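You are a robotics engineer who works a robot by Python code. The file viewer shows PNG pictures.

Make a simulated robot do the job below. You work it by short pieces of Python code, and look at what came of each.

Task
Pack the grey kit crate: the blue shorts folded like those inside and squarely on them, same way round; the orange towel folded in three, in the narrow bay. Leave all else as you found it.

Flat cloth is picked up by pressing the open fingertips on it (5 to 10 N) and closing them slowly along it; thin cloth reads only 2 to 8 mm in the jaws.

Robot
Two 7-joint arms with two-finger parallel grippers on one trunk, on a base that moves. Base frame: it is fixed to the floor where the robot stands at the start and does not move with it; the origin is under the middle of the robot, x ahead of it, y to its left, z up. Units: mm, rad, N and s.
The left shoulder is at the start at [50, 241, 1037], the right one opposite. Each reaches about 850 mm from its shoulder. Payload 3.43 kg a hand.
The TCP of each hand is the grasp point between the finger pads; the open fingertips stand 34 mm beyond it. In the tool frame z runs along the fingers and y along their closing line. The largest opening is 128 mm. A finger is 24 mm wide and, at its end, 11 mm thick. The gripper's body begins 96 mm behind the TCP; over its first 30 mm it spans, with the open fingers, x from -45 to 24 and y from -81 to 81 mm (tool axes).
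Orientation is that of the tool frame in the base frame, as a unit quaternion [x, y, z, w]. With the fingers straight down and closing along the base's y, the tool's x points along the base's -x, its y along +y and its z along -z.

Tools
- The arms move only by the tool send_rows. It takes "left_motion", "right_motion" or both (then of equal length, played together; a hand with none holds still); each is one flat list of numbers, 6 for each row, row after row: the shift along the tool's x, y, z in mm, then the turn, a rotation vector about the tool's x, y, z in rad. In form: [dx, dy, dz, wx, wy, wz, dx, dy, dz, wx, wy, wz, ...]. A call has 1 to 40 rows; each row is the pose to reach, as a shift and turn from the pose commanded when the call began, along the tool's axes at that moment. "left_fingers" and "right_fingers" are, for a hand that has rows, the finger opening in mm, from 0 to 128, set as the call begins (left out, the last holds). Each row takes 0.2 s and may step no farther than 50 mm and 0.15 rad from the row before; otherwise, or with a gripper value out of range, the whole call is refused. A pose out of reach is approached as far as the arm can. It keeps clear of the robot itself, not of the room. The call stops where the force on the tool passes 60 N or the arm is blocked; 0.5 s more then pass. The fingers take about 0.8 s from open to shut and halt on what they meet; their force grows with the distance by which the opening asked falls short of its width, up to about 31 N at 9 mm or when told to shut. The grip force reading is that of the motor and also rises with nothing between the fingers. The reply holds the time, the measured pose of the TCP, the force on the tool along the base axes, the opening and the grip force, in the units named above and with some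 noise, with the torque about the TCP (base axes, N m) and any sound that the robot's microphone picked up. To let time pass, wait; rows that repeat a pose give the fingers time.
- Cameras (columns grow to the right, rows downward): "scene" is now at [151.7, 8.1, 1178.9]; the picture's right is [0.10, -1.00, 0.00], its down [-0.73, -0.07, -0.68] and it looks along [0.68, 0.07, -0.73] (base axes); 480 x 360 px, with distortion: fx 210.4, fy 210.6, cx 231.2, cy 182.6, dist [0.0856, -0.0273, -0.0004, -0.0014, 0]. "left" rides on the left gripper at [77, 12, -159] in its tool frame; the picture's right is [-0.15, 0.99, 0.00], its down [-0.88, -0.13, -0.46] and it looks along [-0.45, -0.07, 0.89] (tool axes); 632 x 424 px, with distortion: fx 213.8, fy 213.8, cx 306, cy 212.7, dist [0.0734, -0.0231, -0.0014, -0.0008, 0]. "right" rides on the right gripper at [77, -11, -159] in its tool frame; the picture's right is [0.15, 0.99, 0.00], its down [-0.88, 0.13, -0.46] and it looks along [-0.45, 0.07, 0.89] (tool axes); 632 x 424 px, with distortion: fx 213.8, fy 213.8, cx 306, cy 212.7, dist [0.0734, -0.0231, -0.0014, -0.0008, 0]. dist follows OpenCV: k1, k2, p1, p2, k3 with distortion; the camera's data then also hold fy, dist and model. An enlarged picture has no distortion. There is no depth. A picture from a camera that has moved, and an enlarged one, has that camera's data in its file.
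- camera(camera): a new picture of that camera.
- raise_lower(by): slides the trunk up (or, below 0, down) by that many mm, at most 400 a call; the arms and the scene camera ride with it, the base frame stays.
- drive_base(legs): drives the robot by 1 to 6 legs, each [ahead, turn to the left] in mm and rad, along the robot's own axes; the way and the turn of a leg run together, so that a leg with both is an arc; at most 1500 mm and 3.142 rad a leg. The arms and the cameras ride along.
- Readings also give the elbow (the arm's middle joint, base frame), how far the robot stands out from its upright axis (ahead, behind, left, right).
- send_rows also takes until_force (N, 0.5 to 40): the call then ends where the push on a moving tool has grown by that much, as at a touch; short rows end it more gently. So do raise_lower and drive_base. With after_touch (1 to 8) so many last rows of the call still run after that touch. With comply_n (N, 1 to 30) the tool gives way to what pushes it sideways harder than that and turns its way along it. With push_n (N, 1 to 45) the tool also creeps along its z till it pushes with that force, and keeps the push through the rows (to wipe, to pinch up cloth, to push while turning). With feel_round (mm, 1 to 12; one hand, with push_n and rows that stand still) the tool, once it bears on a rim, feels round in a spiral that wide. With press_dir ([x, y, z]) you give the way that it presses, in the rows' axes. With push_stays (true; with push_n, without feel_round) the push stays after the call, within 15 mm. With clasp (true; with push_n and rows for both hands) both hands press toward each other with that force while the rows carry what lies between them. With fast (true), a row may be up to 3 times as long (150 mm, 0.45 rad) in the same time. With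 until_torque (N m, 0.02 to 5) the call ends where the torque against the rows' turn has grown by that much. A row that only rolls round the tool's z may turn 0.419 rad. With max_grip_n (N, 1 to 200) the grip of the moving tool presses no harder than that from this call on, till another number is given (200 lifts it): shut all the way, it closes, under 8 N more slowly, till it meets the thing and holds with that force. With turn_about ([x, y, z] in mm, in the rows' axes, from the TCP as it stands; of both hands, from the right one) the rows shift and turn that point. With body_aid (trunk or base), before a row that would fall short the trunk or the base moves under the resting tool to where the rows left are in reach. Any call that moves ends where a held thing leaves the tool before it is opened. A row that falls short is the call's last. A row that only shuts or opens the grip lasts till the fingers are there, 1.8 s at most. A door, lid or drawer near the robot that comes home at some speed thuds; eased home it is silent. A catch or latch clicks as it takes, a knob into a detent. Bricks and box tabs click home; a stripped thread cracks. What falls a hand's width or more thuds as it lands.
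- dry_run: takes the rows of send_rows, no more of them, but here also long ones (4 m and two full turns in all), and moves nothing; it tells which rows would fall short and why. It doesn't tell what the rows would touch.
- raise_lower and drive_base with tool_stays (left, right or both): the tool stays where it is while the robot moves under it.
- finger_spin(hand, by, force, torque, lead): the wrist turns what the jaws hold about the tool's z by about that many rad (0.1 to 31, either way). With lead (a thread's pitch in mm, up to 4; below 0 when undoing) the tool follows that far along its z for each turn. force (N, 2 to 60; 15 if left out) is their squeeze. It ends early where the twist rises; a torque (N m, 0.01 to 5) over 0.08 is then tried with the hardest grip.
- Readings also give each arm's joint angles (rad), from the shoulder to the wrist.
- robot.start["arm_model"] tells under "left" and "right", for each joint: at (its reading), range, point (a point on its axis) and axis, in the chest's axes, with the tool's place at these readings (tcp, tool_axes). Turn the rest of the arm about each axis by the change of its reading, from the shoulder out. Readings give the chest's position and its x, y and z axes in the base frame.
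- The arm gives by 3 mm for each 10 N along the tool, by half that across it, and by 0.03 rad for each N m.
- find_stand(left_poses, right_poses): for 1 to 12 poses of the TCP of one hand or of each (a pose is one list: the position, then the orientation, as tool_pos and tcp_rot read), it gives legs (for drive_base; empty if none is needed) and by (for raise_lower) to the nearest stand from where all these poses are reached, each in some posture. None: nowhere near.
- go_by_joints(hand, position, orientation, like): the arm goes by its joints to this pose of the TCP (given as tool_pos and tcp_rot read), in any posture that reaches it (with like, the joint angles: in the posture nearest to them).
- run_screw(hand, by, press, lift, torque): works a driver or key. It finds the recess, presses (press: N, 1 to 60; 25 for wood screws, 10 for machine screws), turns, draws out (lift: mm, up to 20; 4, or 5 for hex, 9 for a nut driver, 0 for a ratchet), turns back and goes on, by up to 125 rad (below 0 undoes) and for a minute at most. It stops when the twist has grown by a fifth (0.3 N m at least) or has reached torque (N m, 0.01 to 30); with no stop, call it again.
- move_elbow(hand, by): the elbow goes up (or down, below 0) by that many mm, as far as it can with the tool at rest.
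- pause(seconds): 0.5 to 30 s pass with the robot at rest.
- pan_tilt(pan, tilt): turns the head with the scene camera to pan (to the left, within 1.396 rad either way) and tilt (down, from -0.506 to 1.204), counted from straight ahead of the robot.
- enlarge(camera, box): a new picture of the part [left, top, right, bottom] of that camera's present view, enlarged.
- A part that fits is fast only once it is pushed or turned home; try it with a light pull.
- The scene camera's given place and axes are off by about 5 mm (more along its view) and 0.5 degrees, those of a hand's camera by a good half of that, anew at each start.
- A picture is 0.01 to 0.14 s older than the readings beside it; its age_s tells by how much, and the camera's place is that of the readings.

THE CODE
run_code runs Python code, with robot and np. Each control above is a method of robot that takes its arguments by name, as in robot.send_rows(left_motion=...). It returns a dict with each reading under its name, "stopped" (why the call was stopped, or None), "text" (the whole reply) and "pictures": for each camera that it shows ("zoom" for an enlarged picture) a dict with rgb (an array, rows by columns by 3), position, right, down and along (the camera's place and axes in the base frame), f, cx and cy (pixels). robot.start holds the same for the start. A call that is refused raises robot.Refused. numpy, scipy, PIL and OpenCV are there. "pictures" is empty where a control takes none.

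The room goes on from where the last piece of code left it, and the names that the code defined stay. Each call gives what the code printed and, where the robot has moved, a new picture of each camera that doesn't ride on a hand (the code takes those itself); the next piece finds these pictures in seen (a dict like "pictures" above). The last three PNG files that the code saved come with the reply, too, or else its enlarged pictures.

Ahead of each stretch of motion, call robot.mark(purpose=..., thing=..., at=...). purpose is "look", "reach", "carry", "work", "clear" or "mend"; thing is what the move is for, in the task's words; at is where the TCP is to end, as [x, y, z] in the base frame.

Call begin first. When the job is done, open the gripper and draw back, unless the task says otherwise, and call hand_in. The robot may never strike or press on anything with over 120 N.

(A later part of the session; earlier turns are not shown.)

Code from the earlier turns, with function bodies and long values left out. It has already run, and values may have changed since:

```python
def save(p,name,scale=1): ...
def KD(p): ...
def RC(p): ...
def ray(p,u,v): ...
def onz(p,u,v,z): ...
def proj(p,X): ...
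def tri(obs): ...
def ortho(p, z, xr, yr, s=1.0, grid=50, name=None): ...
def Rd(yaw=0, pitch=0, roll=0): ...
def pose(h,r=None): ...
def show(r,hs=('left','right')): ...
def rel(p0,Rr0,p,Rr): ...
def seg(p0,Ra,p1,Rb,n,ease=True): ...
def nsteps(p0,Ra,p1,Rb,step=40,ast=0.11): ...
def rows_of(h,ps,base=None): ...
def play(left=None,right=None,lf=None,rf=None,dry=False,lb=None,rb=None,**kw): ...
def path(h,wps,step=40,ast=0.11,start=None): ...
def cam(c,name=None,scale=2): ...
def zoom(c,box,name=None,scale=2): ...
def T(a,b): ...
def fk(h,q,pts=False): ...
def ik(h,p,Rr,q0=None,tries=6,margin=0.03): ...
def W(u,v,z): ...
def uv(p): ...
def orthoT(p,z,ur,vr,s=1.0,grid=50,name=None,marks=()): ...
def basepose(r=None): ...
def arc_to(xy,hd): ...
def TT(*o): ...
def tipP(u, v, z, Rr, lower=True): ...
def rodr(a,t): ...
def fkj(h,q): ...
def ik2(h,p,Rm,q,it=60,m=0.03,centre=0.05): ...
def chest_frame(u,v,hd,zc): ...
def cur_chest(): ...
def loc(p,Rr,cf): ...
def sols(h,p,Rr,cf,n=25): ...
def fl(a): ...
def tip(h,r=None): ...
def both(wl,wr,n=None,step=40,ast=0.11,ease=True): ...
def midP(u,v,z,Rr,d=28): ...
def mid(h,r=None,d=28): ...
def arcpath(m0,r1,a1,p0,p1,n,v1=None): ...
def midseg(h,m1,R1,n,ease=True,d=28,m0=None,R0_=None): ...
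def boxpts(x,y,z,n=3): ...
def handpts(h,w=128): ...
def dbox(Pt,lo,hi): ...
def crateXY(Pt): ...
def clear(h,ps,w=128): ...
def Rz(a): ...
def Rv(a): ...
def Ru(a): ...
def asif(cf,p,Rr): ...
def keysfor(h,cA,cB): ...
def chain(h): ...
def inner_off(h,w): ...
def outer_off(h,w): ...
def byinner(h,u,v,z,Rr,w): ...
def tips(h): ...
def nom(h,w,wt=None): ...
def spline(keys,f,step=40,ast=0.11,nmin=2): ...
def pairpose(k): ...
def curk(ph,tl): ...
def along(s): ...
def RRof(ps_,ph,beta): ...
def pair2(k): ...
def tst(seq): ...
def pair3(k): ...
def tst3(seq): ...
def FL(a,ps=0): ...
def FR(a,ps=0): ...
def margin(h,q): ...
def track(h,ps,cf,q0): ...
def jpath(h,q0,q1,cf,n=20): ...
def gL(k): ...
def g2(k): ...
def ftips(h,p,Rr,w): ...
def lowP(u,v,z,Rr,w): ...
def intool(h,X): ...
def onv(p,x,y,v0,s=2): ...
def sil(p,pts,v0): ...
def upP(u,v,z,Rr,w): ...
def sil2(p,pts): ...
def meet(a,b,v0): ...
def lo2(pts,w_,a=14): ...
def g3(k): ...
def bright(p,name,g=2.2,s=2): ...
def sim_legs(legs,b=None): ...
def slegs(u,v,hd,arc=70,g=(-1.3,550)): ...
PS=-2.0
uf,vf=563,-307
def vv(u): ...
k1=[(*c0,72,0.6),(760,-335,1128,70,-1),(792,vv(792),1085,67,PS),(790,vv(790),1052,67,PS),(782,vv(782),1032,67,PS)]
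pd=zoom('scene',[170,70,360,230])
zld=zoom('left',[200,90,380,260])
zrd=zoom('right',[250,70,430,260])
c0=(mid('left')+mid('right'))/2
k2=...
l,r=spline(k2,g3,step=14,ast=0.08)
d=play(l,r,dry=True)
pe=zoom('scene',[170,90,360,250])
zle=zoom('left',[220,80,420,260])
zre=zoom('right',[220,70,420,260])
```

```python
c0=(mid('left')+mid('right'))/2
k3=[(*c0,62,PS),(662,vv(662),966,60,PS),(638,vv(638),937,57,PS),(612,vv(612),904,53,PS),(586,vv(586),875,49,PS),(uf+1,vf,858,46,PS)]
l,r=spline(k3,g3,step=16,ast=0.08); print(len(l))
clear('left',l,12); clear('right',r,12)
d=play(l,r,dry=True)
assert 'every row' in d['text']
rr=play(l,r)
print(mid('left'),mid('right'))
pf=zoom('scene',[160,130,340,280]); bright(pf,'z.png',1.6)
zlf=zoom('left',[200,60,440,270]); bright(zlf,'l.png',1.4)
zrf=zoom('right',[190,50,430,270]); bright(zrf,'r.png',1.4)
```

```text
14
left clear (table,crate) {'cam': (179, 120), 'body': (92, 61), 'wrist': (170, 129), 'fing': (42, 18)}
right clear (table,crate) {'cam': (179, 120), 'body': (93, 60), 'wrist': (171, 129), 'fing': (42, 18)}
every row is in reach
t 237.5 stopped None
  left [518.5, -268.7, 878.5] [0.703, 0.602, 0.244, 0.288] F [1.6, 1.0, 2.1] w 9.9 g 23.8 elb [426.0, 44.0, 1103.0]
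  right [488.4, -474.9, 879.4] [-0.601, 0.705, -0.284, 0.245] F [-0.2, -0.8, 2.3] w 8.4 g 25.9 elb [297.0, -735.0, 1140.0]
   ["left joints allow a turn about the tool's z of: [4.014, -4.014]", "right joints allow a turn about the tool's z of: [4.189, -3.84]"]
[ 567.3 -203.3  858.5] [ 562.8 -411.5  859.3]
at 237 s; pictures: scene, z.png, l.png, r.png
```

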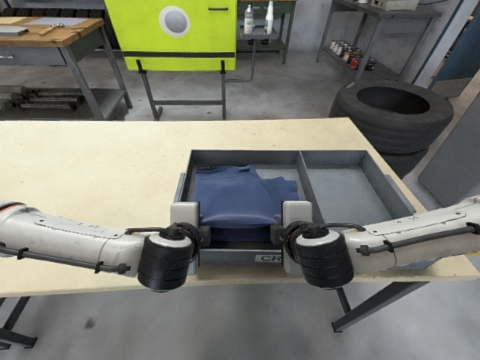

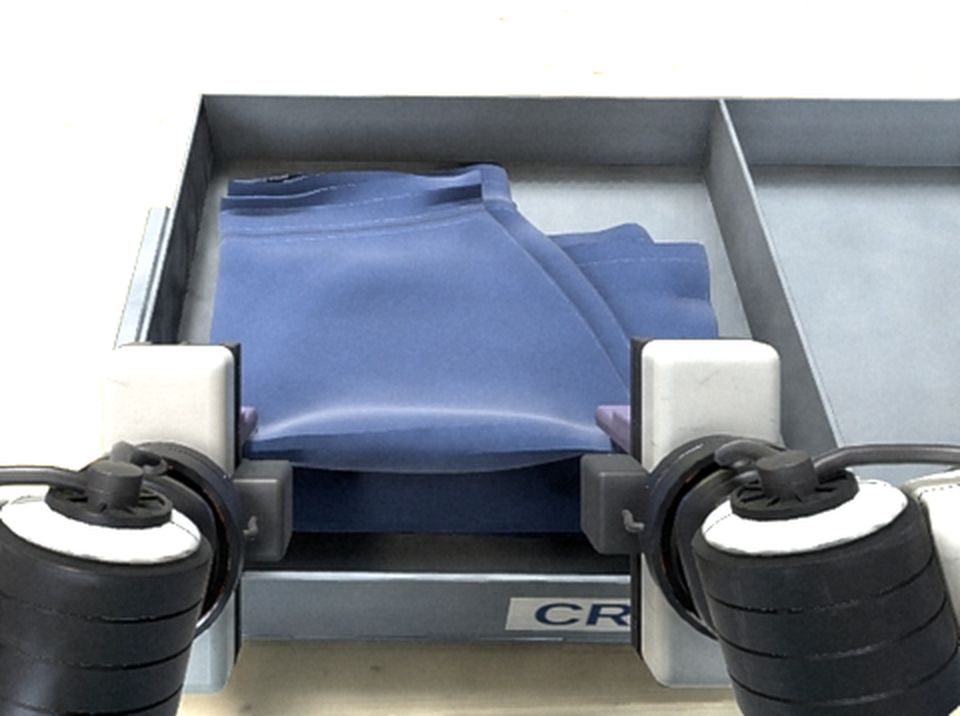

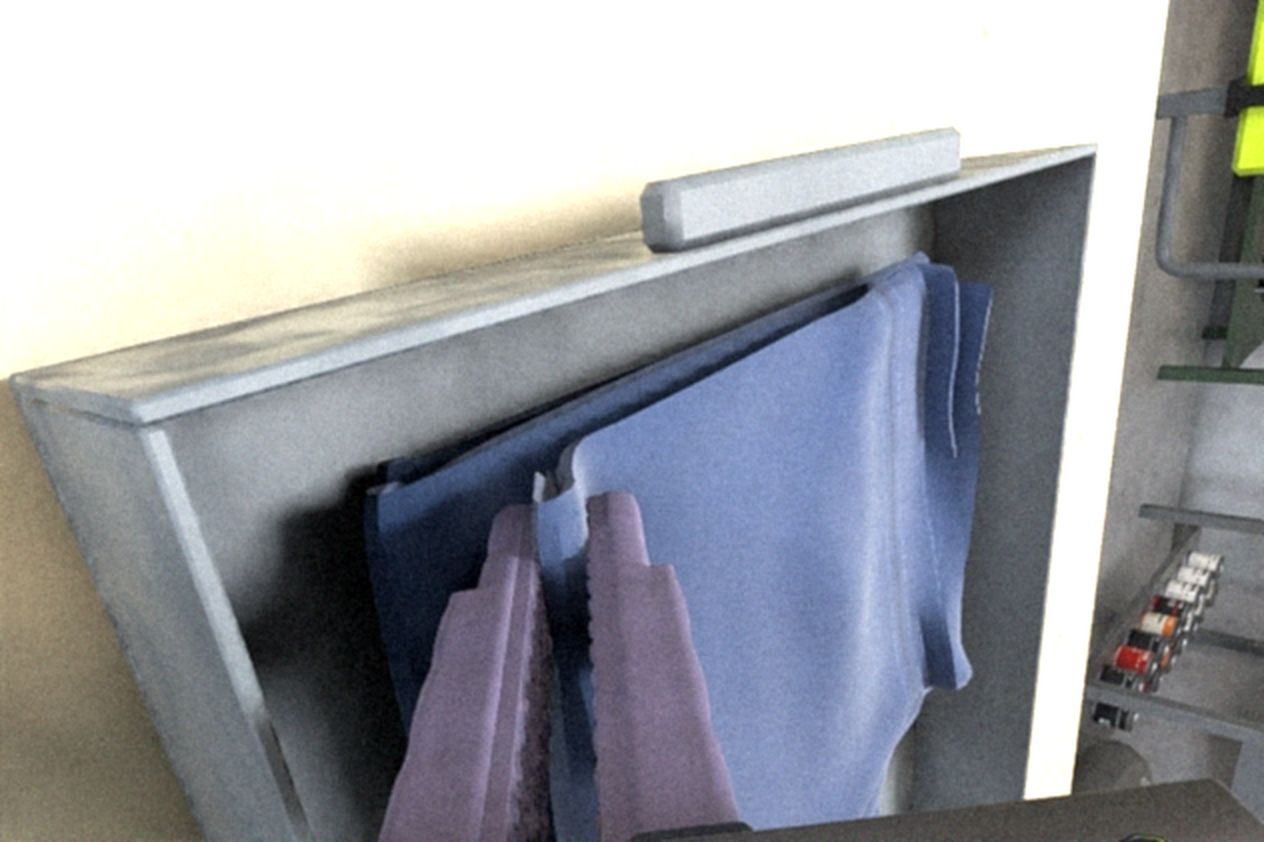

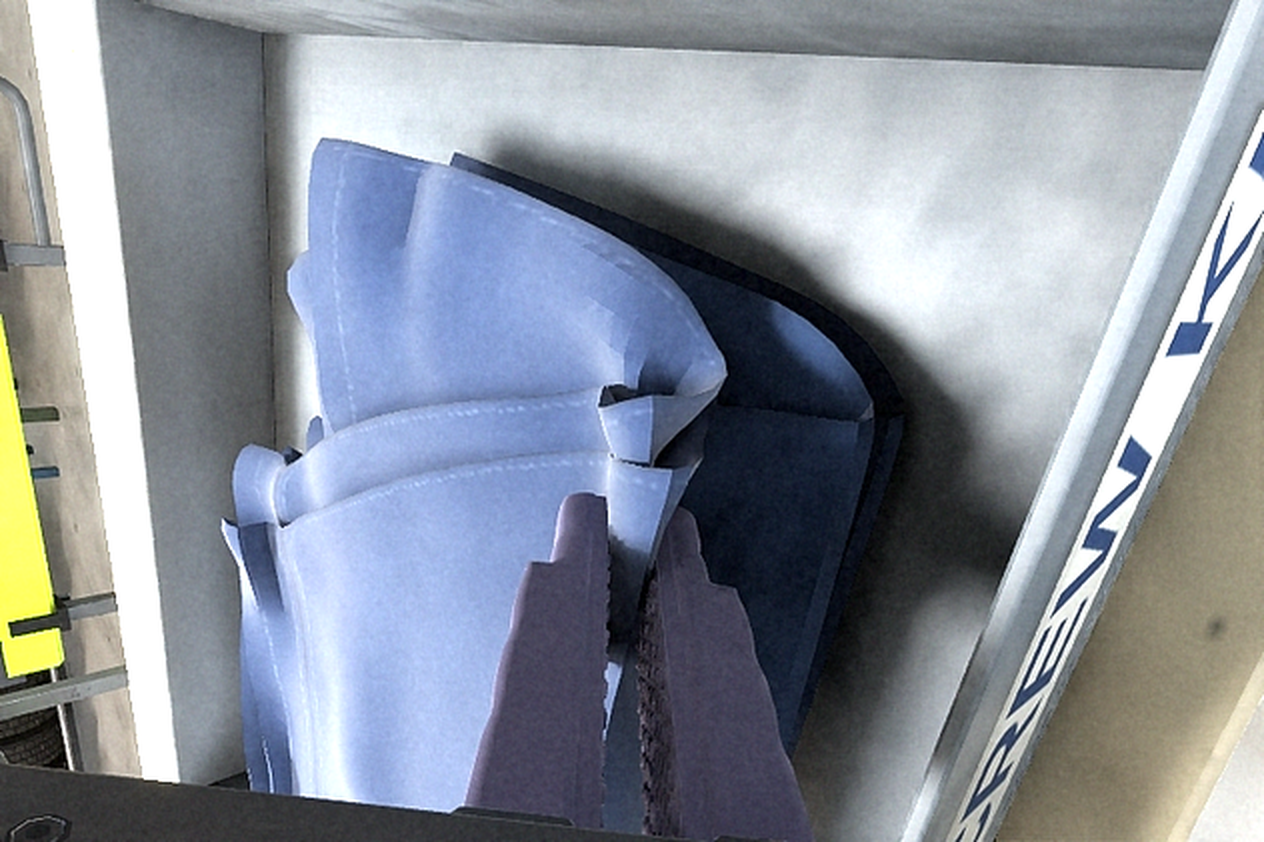

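```python
samp=[(534,-182),(795,-183),(790,-375),(752,-378),(718,-394),(718,-470),(540,-462),(523,-451)]
orthoT(pf,845,(480,860),(-540,-130),2.4,50,'o.png',marks=[samp])
print('waist L top',TT((zlf,955,277,2),(pf,222,198,2)),TT((zlf,990,286,2),(pf,229,181,2)))
print('hem outer',TT((zrf,322,140,2),(pf,702,245,2)))
print('lower hem',TT((zrf,290,275,2),(pf,638,225,2)))
print('waist R',TT((zrf,222,520,2),(pf,481,166,2)),TT((zrf,240,450,2),(pf,503,168,2)))
```

```text
waist L top (array([ 744.4, -181.4,  867.4]), [4.1, 4.1]) (array([ 752.7, -186.2,  875.3]), [4.0, 4.0])
hem outer (array([ 707.5, -493.3,  854.8]), [0.8, 0.8])
lower hem (array([ 722. , -453. ,  859.8]), [1.0, 1.0])
waist R (array([ 772.3, -352.6,  869.2]), [1.8, 1.8]) (array([ 795.3, -372.7,  848.5]), [0.3, 0.3])
at 237 s; pictures: o.png
```

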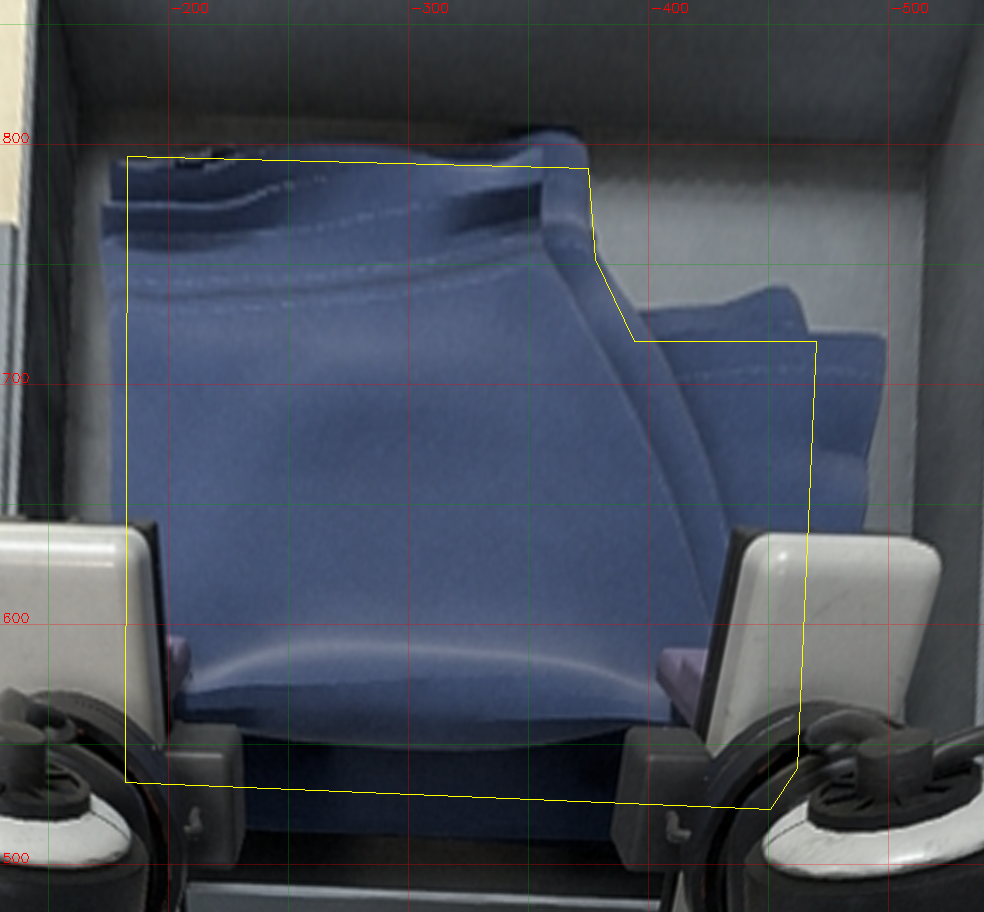

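```python
tl=ftips('left',*pose('left'),10)[0]; tr=ftips('right',*pose('right'),8.5)[0]; print(tl,tr)
wo=26
dd=[(-1,-1,46),(-2,-1,46),(-12,7,47),(-26,20,48),(-40,36,50),(-52,58,53),(-58,90,58),(-55,130,64)]
l=[lowP(tl[0]+a,tl[1],tl[2]+b,FL(c,PS),wo) for a,b,c in dd]; r=[lowP(tr[0]+a,tr[1],tr[2]+b,FR(c,PS),wo) for a,b,c in dd]
clear('left',l,wo); clear('right',r,wo)
d=play(l,r,dry=True)
assert 'every row' in d['text']
robot.mark(purpose='clear',thing='blue shorts',at=[float(x) for x in l[-1][0]])
rr=play(l,r,lf=wo,rf=wo)
pg=zoom('scene',[160,130,340,280]); bright(pg,'z.png',1.6)
zlg=zoom('left',[200,80,440,290]); bright(zlg,'l.png',1.4)
zrg=zoom('right',[190,70,430,290]); bright(zrg,'r.png',1.4)
```

```text
[ 567.9 -203.3  850.7] [ 563.9 -411.5  852. ]
left clear (table,crate) {'cam': (184, 122), 'body': (96, 62), 'wrist': (173, 129), 'fing': (42, 17)}
right clear (table,crate) {'cam': (185, 123), 'body': (98, 62), 'wrist': (175, 129), 'fing': (43, 20)}
every row is in reach
t 240.2 stopped None
  left [480.7, -264.2, 1014.6] [0.743, 0.631, 0.147, 0.169] F [-0.5, 0.4, 0.9] w 25.8 g 0.0 elb [439.0, 43.0, 1182.0]
  right [450.2, -470.0, 1015.9] [-0.632, 0.741, -0.174, 0.144] F [-1.8, -0.9, 0.3] w 26.2 g 0.0 elb [287.0, -746.0, 1230.0]
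   ["left joints allow a turn about the tool's z of: [3.142, -2.967]", "right joints allow a turn about the tool's z of: [3.142, -2.967]"]
at 240 s; pictures: scene, z.png, l.png, r.png
```

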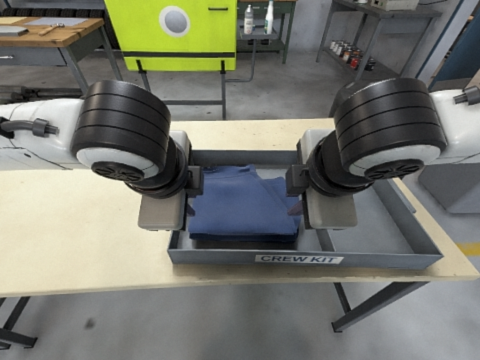

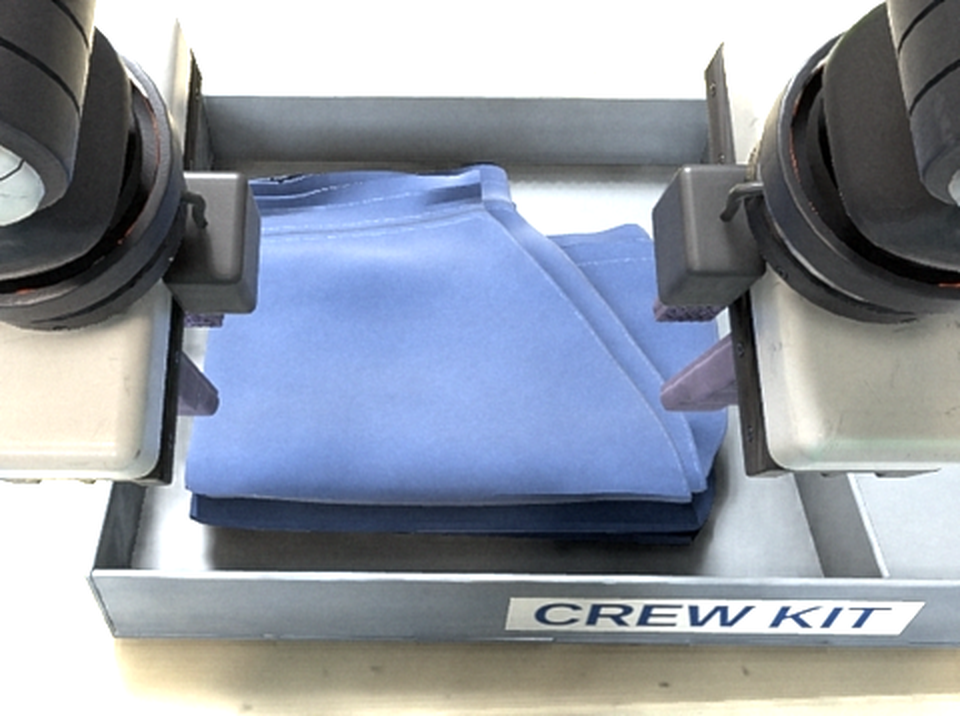

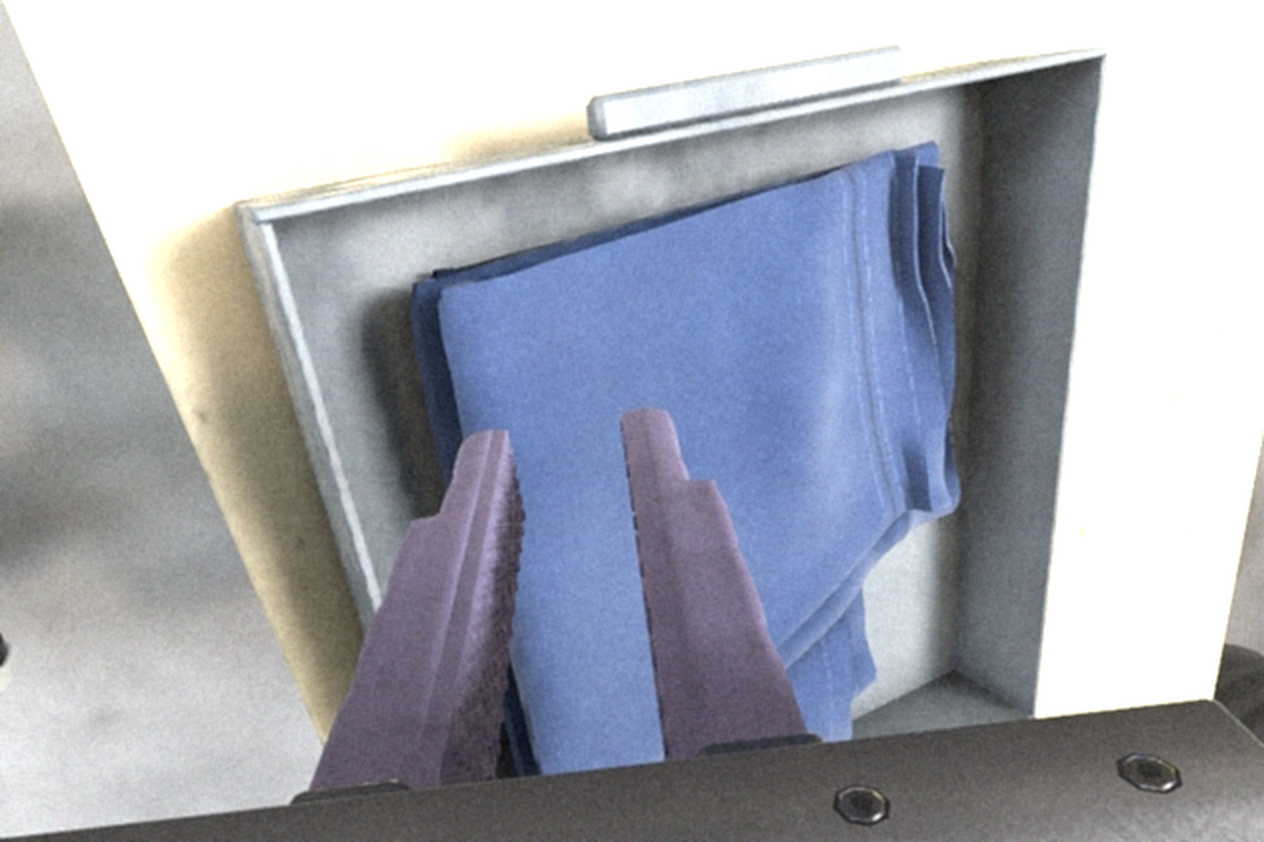

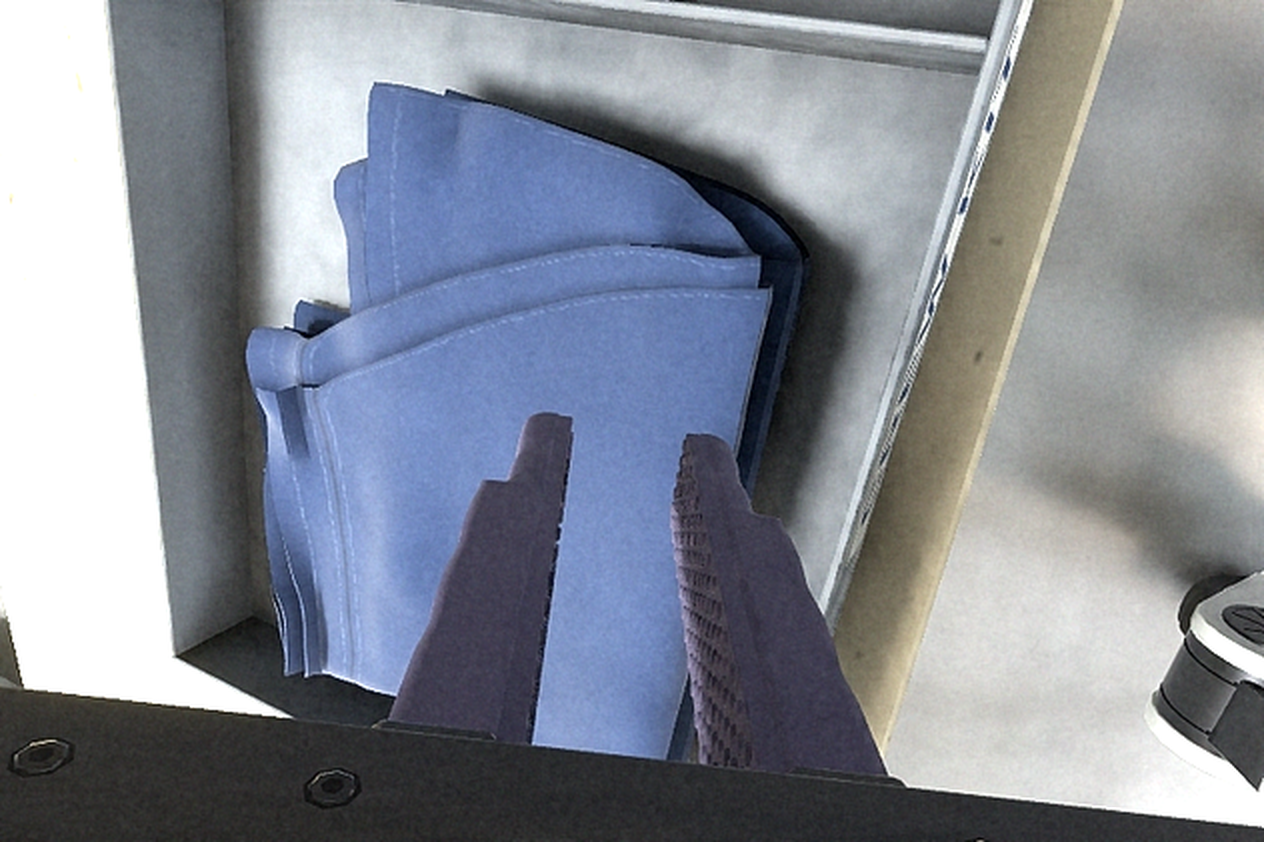

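```python
print('fold L',TT((pg,187,488,2),(zlg,441,290,2)),'sample',TT((pg,192,518,2),(zlg,413,284,2)))
print('fold R',TT((pg,690,497,2),(zrg,770,290,2)),'lower half',TT((pg,703,490,2),(zrg,760,257,2)),'sample',TT((pg,698,530,2),(zrg,803,260,2)))
print('waist L plies',TT((zlg,893,152,2),(zrg,326,674,2)),TT((zlg,917,165,2),(zrg,305,672,2)),TT((zlg,943,168,2),(zrg,286,673,2)))
print('waist L with earlier',TT((zlg,943,168,2),(zlf,990,286,2)),TT((zlg,917,165,2),(zlf,958,280,2)),TT((zlg,893,152,2),(zlf,925,265,2)))
print('waist R',TT((zrg,258,390,2),(pg,481,168,2)),TT((zrg,252,330,2),(pg,503,168,2)))
print('hem outer',TT((zrg,373,84,2),(zrf,322,140,2)),'lower',TT((zrg,336,180,2),(pg,638,226,2)))
zl_=zoom('left',[330,100,400,200]); bright(zl_,'l.png',1.4)
zr_=zoom('right',[220,80,320,180]); bright(zr_,'r.png',1.4)
```

```text
fold L (array([ 532.9, -180.4,  864.1]), [3.2, 3.2]) sample (array([ 529.7, -180.2,  839.3]), [3.5, 3.5])
fold R (array([ 523.6, -442.3,  855.5]), [1.3, 1.3]) lower half (array([ 531.1, -452.2,  849.6]), [1.3, 1.3]) sample (array([ 520.3, -451.7,  826.7]), [1.6, 1.6])
waist L plies (array([ 746.5, -180.7,  854.6]), [0.1, 0.1]) (array([ 750.6, -186.7,  865.3]), [0.9, 0.9]) (array([ 755.9, -188.9,  874.3]), [0.9, 0.9])
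waist L with earlier (array([ 759.6, -190.3,  869.4]), [0.5, 0.5]) (array([ 753.5, -187.4,  861.1]), [0.0, 0.0]) (array([ 749.7, -181.4,  851.3]), [0.1, 0.1])
waist R (array([ 765.8, -353. ,  873.8]), [1.1, 1.1]) (array([ 795.6, -373.1,  847.6]), [0.8, 0.8])
hem outer (array([ 708. , -492.9,  853.9]), [0.0, 0.0]) lower (array([ 723.2, -454.1,  859.8]), [0.6, 0.6])
at 240 s; pictures: l.png, r.png
```

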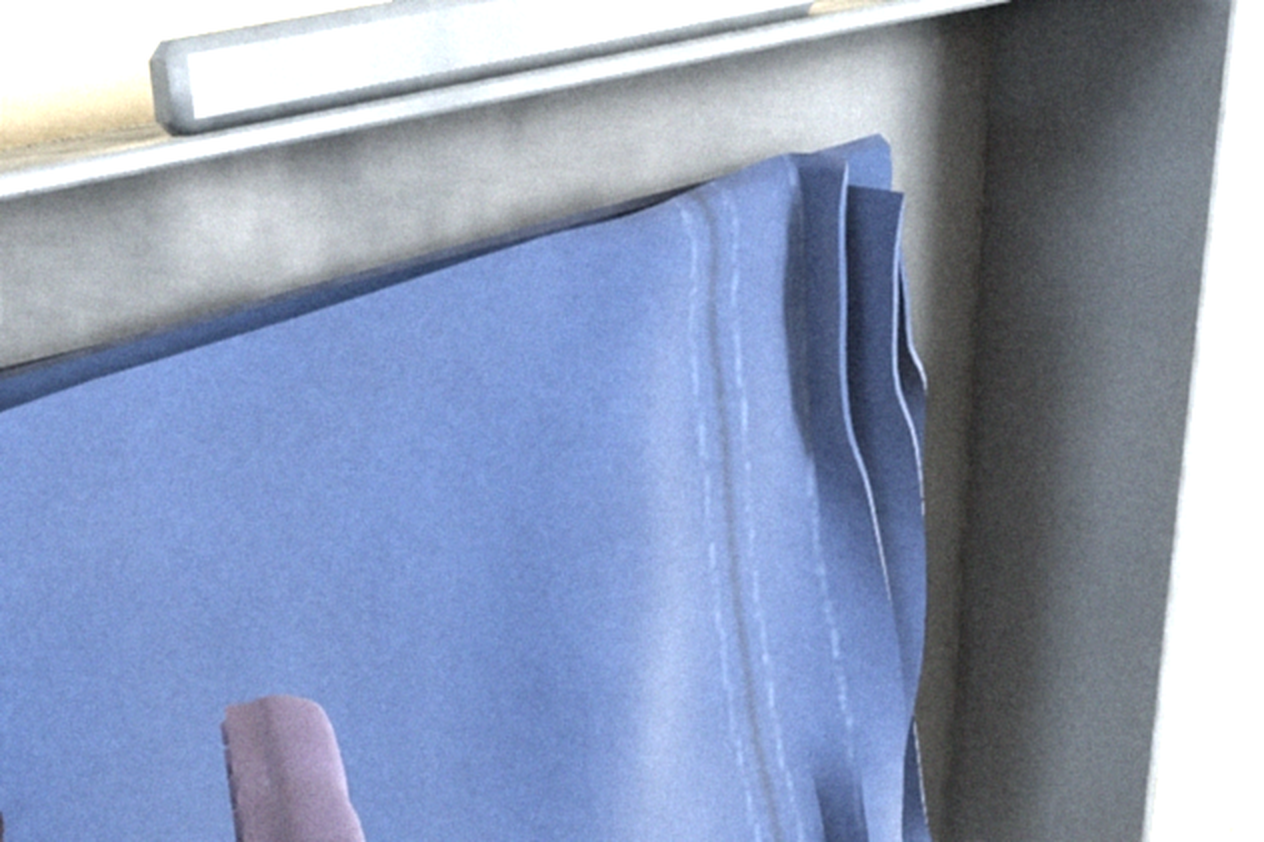

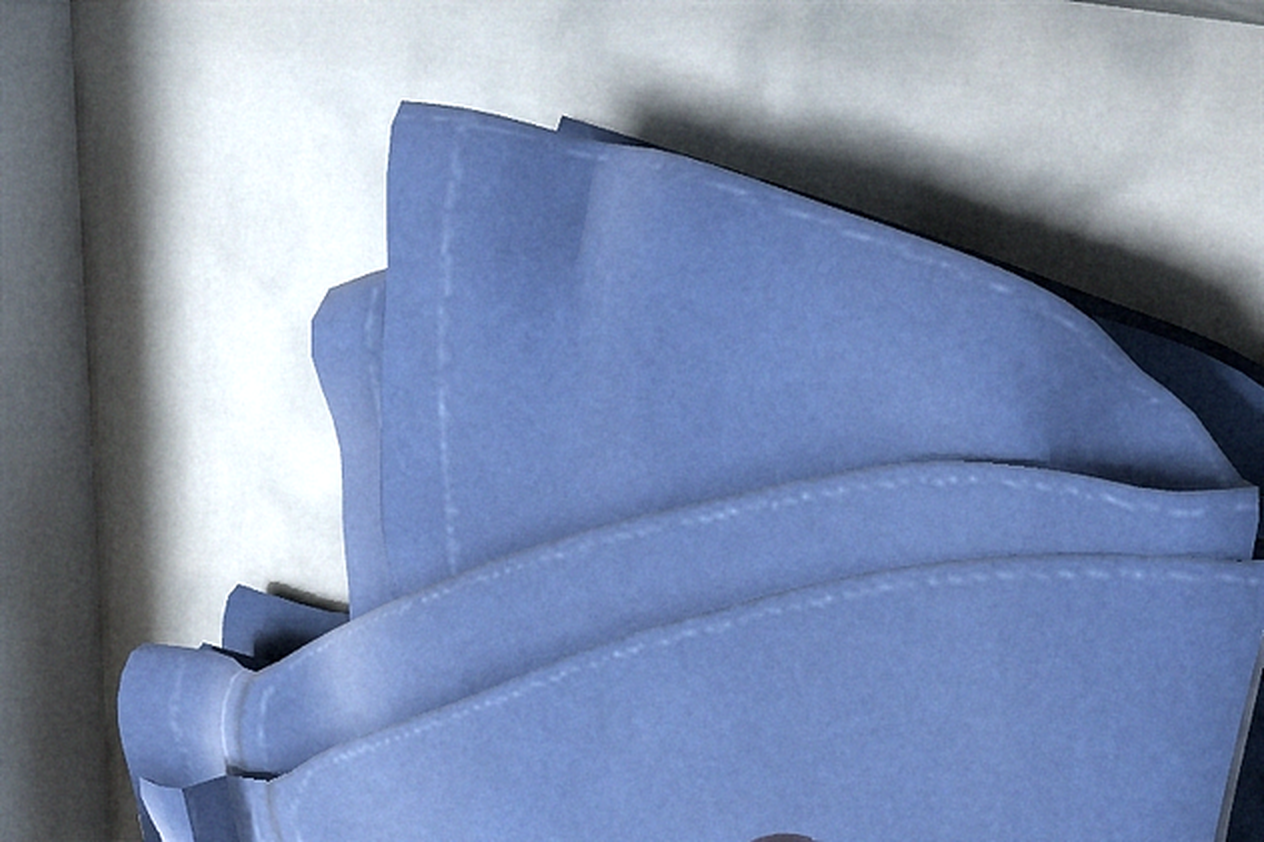

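```python
def g4(k):
    ul,vl,zl,ur,vr,zr,a,ro=k
    Rl=Ru(-ro)*FL(a,PS); Rr=Ru(ro)*FR(a,PS)
    # lowest outer edge of the near finger, hand shut
    out=[]
    for (u,v,z),R_ in (((ul,vl,zl),Rl),((ur,vr,zr),Rr)):
        ax=R_.as_matrix(); s=-np.sign(ax[2,1]); out.append((W(u,v,z)-34*ax[:,2]-s*11*ax[:,1],R_))
    return out
def lowedge(h):
    p,R_=pose(h); ax=R_.as_matrix(); s=-np.sign(ax[2,1]); return uv(p+34*ax[:,2]+s*11*ax[:,1])
a,b=lowedge('left'),lowedge('right'); print(a,b)
keys=[(*a,*b,64,0),(620,-200,960,625,-375,962,66,3),(700,-198,890,712,-345,893,70,6),(726,-198,860,739,-342,862,72,6),(742,-198,853,755,-342,855,72,6)]
l,r=spline(keys,g4,step=28,ast=0.08); print(len(l))
l3,r3=zip(*[g4(k) for k in [(748,-198,850,761,-342,852,72,6),(753,-198,847,766,-342,849,72,6),(756,-198,844,769,-342,846,72,6),(757,-198,841,770,-342,843,72,6)]])
clear('left',l+list(l3),0); clear('right',r+list(r3),0)
d=play(l+list(l3),r+list(r3),dry=True)
```

```text
[ 514.6 -202.8  979.2] [ 509.9 -411.2  980.5]
13
left clear (table,crate) {'cam': (204, 141), 'body': (140, 69), 'wrist': (218, 147), 'fing': (40, 26)}
right clear (table,crate) {'cam': (207, 156), 'body': (142, 126), 'wrist': (221, 199), 'fing': (42, 64)}
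every row is in reach
at 240 s; pictures: scene
```

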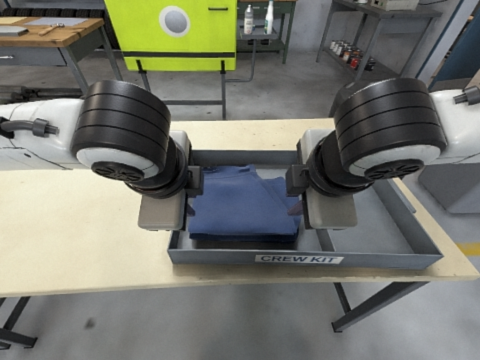

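```python
robot.mark(purpose='work',thing='blue shorts',at=[float(x) for x in l3[-1][0]])
rr=play(l,r,lf=0,rf=0)
rr=play(list(l3),list(r3),until_force=6)
print(lowedge('left'),lowedge('right'))
ph=zoom('scene',[160,130,340,280]); bright(ph,'z.png',1.6)
zlh=zoom('left',[220,120,400,270]); bright(zlh,'l.png',1.4)
zrh=zoom('right',[220,40,440,250]); bright(zrh,'r.png',1.4)
```

```text
t 243.7 stopped None
  left [712.1, -285.2, 889.4] [0.745, 0.646, 0.061, 0.155] F [-1.3, 1.3, -1.2] w 0.0 g 24.1 elb [445.0, -23.0, 1124.0]
  right [705.4, -436.3, 889.5] [-0.633, 0.757, -0.083, 0.139] F [-1.4, -0.2, 1.1] w 0.0 g 22.8 elb [371.0, -595.0, 1147.0]
   ["left joints allow a turn about the tool's z of: [2.269, -4.363]", "right joints allow a turn about the tool's z of: [3.84, -2.094]"]
t 245.1 stopped None
  left [727.3, -286.5, 879.0] [0.745, 0.646, 0.064, 0.153] F [-2.1, 3.8, 2.0] w 0.0 g 24.1 elb [446.0, -41.0, 1121.0]
  right [722.1, -436.5, 882.6] [-0.633, 0.757, -0.084, 0.141] F [-1.2, -0.4, 7.0] w 0.0 g 22.0 elb [374.0, -569.0, 1142.0]
   ["left joints allow a turn about the tool's z of: [2.094, -4.014]", "right joints allow a turn about the tool's z of: [3.84, -2.094]"]
[ 757.2 -198.1  843.5] [ 770.6 -340.1  847.1]
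at 245 s; pictures: scene, z.png, l.png, r.png
```

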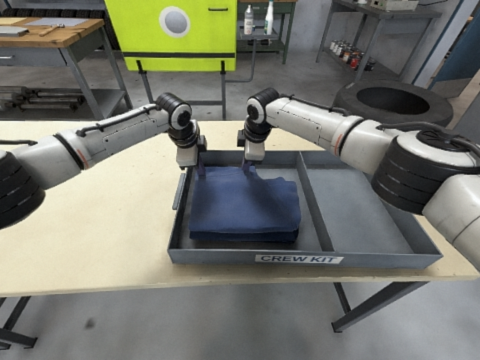

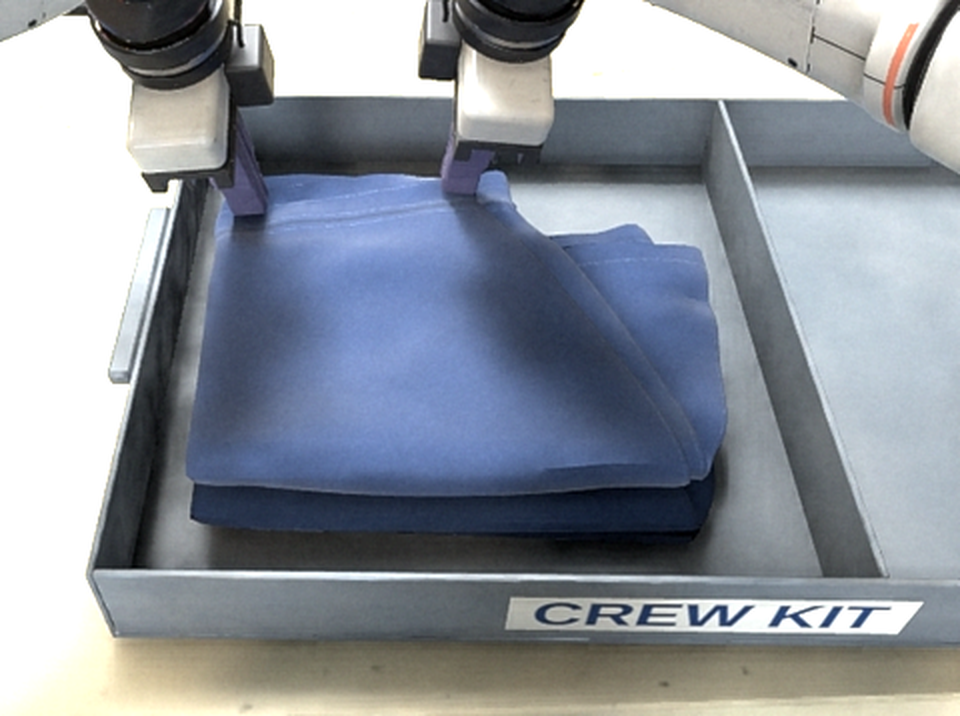

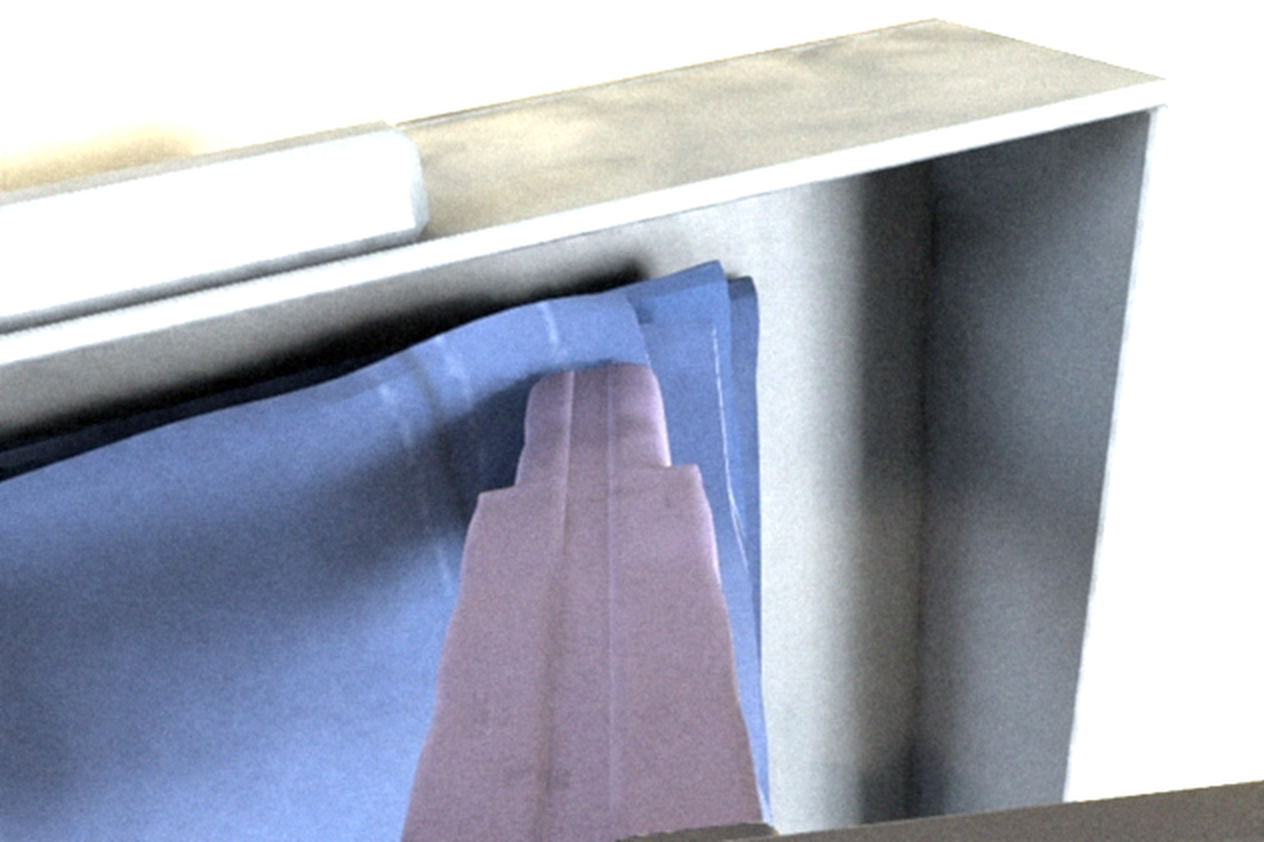

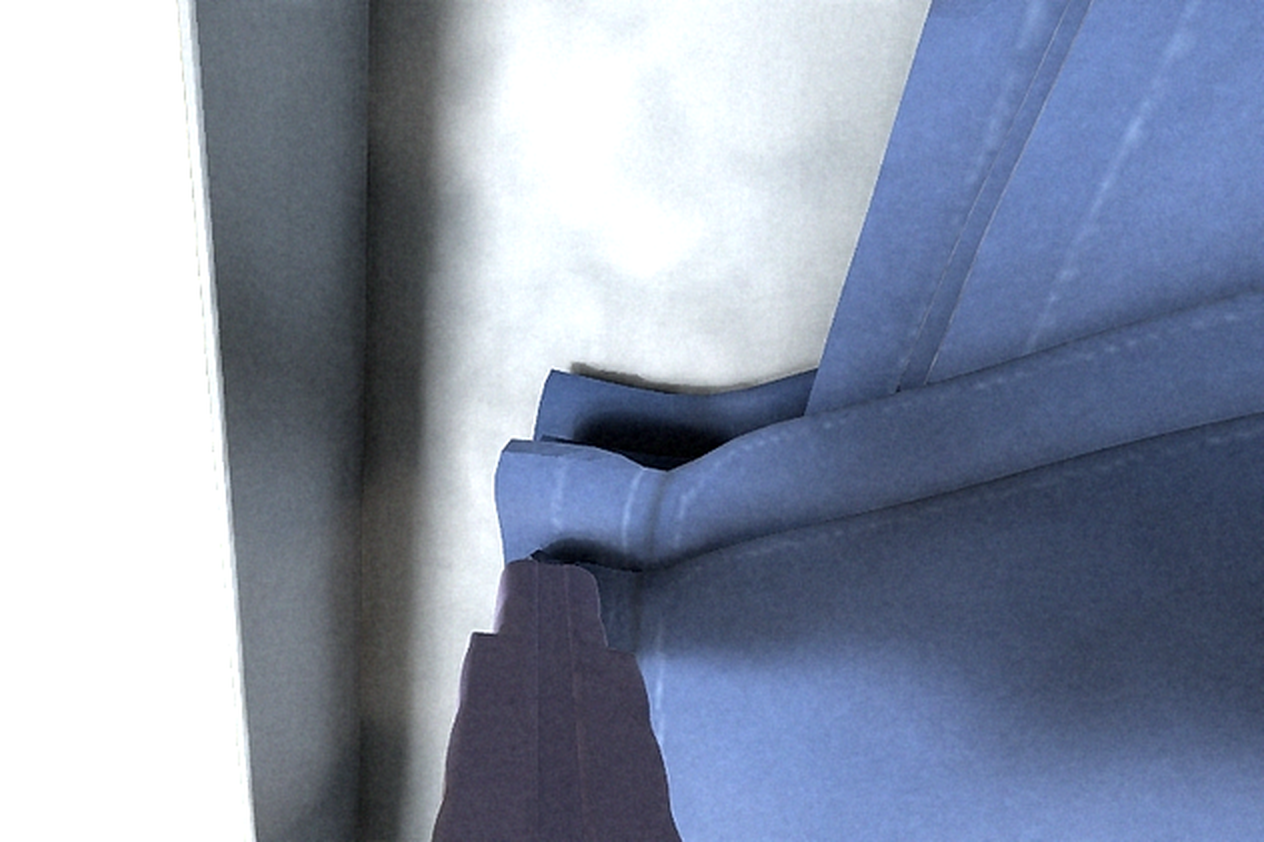

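```python
p,R_=pose('left')
rr=play(left=[(p+np.array([0,0,-k]),R_) for k in (1.5,3,4.5)],until_force=6)
a,b=lowedge('left'),lowedge('right'); print(a,b)
keys=[(*a,*b,72,6),(a[0]-1,a[1],870,b[0]-1,b[1]-2,872,72,6),(735,-195,925,745,-385,925,72,4)]
l,r=spline(keys,g4,step=22,ast=0.08); print(len(l))
d=play(l,r,dry=True)
assert 'every row' in d['text']
robot.mark(purpose='clear',thing='blue shorts',at=[float(x) for x in l[-1][0]])
rr=play(l,r)
pi_=zoom('scene',[160,130,340,280]); bright(pi_,'z.png',1.6)
zli=zoom('left',[150,100,400,290]); bright(zli,'l.png',1.4)
zri=zoom('right',[250,60,480,270]); bright(zri,'r.png',1.4)
```

```text
t 246.4 stopped stopped in row 3 (left hand): the force on the tool changed by as much as was asked; the commanded pose now lies on the row's line, as far along as the tool got
  left [727.6, -286.6, 878.8] [0.745, 0.646, 0.064, 0.153] F [-1.7, 3.3, 3.5] w 0.0 g 24.6 elb [446.0, -42.0, 1120.0]
   ["left joints allow a turn about the tool's z of: [2.094, -4.014]", "stopped in row 3 (left hand): the force on the tool changed by as much as was asked; the commanded pose now lies on the row's line, as far along as the tool got"]
[ 757.5 -198.1  843.3] [ 771.2 -339.7  848. ]
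6
every row is in reach
t 248.0 stopped None
  left [705.2, -281.5, 959.3] [0.747, 0.644, 0.078, 0.146] F [1.2, 1.5, -2.0] w 0.0 g 23.5 elb [450.0, -17.0, 1155.0]
  right [691.3, -477.4, 959.7] [-0.636, 0.756, -0.094, 0.125] F [-1.7, -1.3, -0.3] w 0.0 g 22.5 elb [361.0, -637.0, 1180.0]
   ["left joints allow a turn about the tool's z of: [2.269, -4.363]", "right joints allow a turn about the tool's z of: [3.84, -2.094]"]
at 248 s; pictures: scene, z.png, l.png, r.png
```

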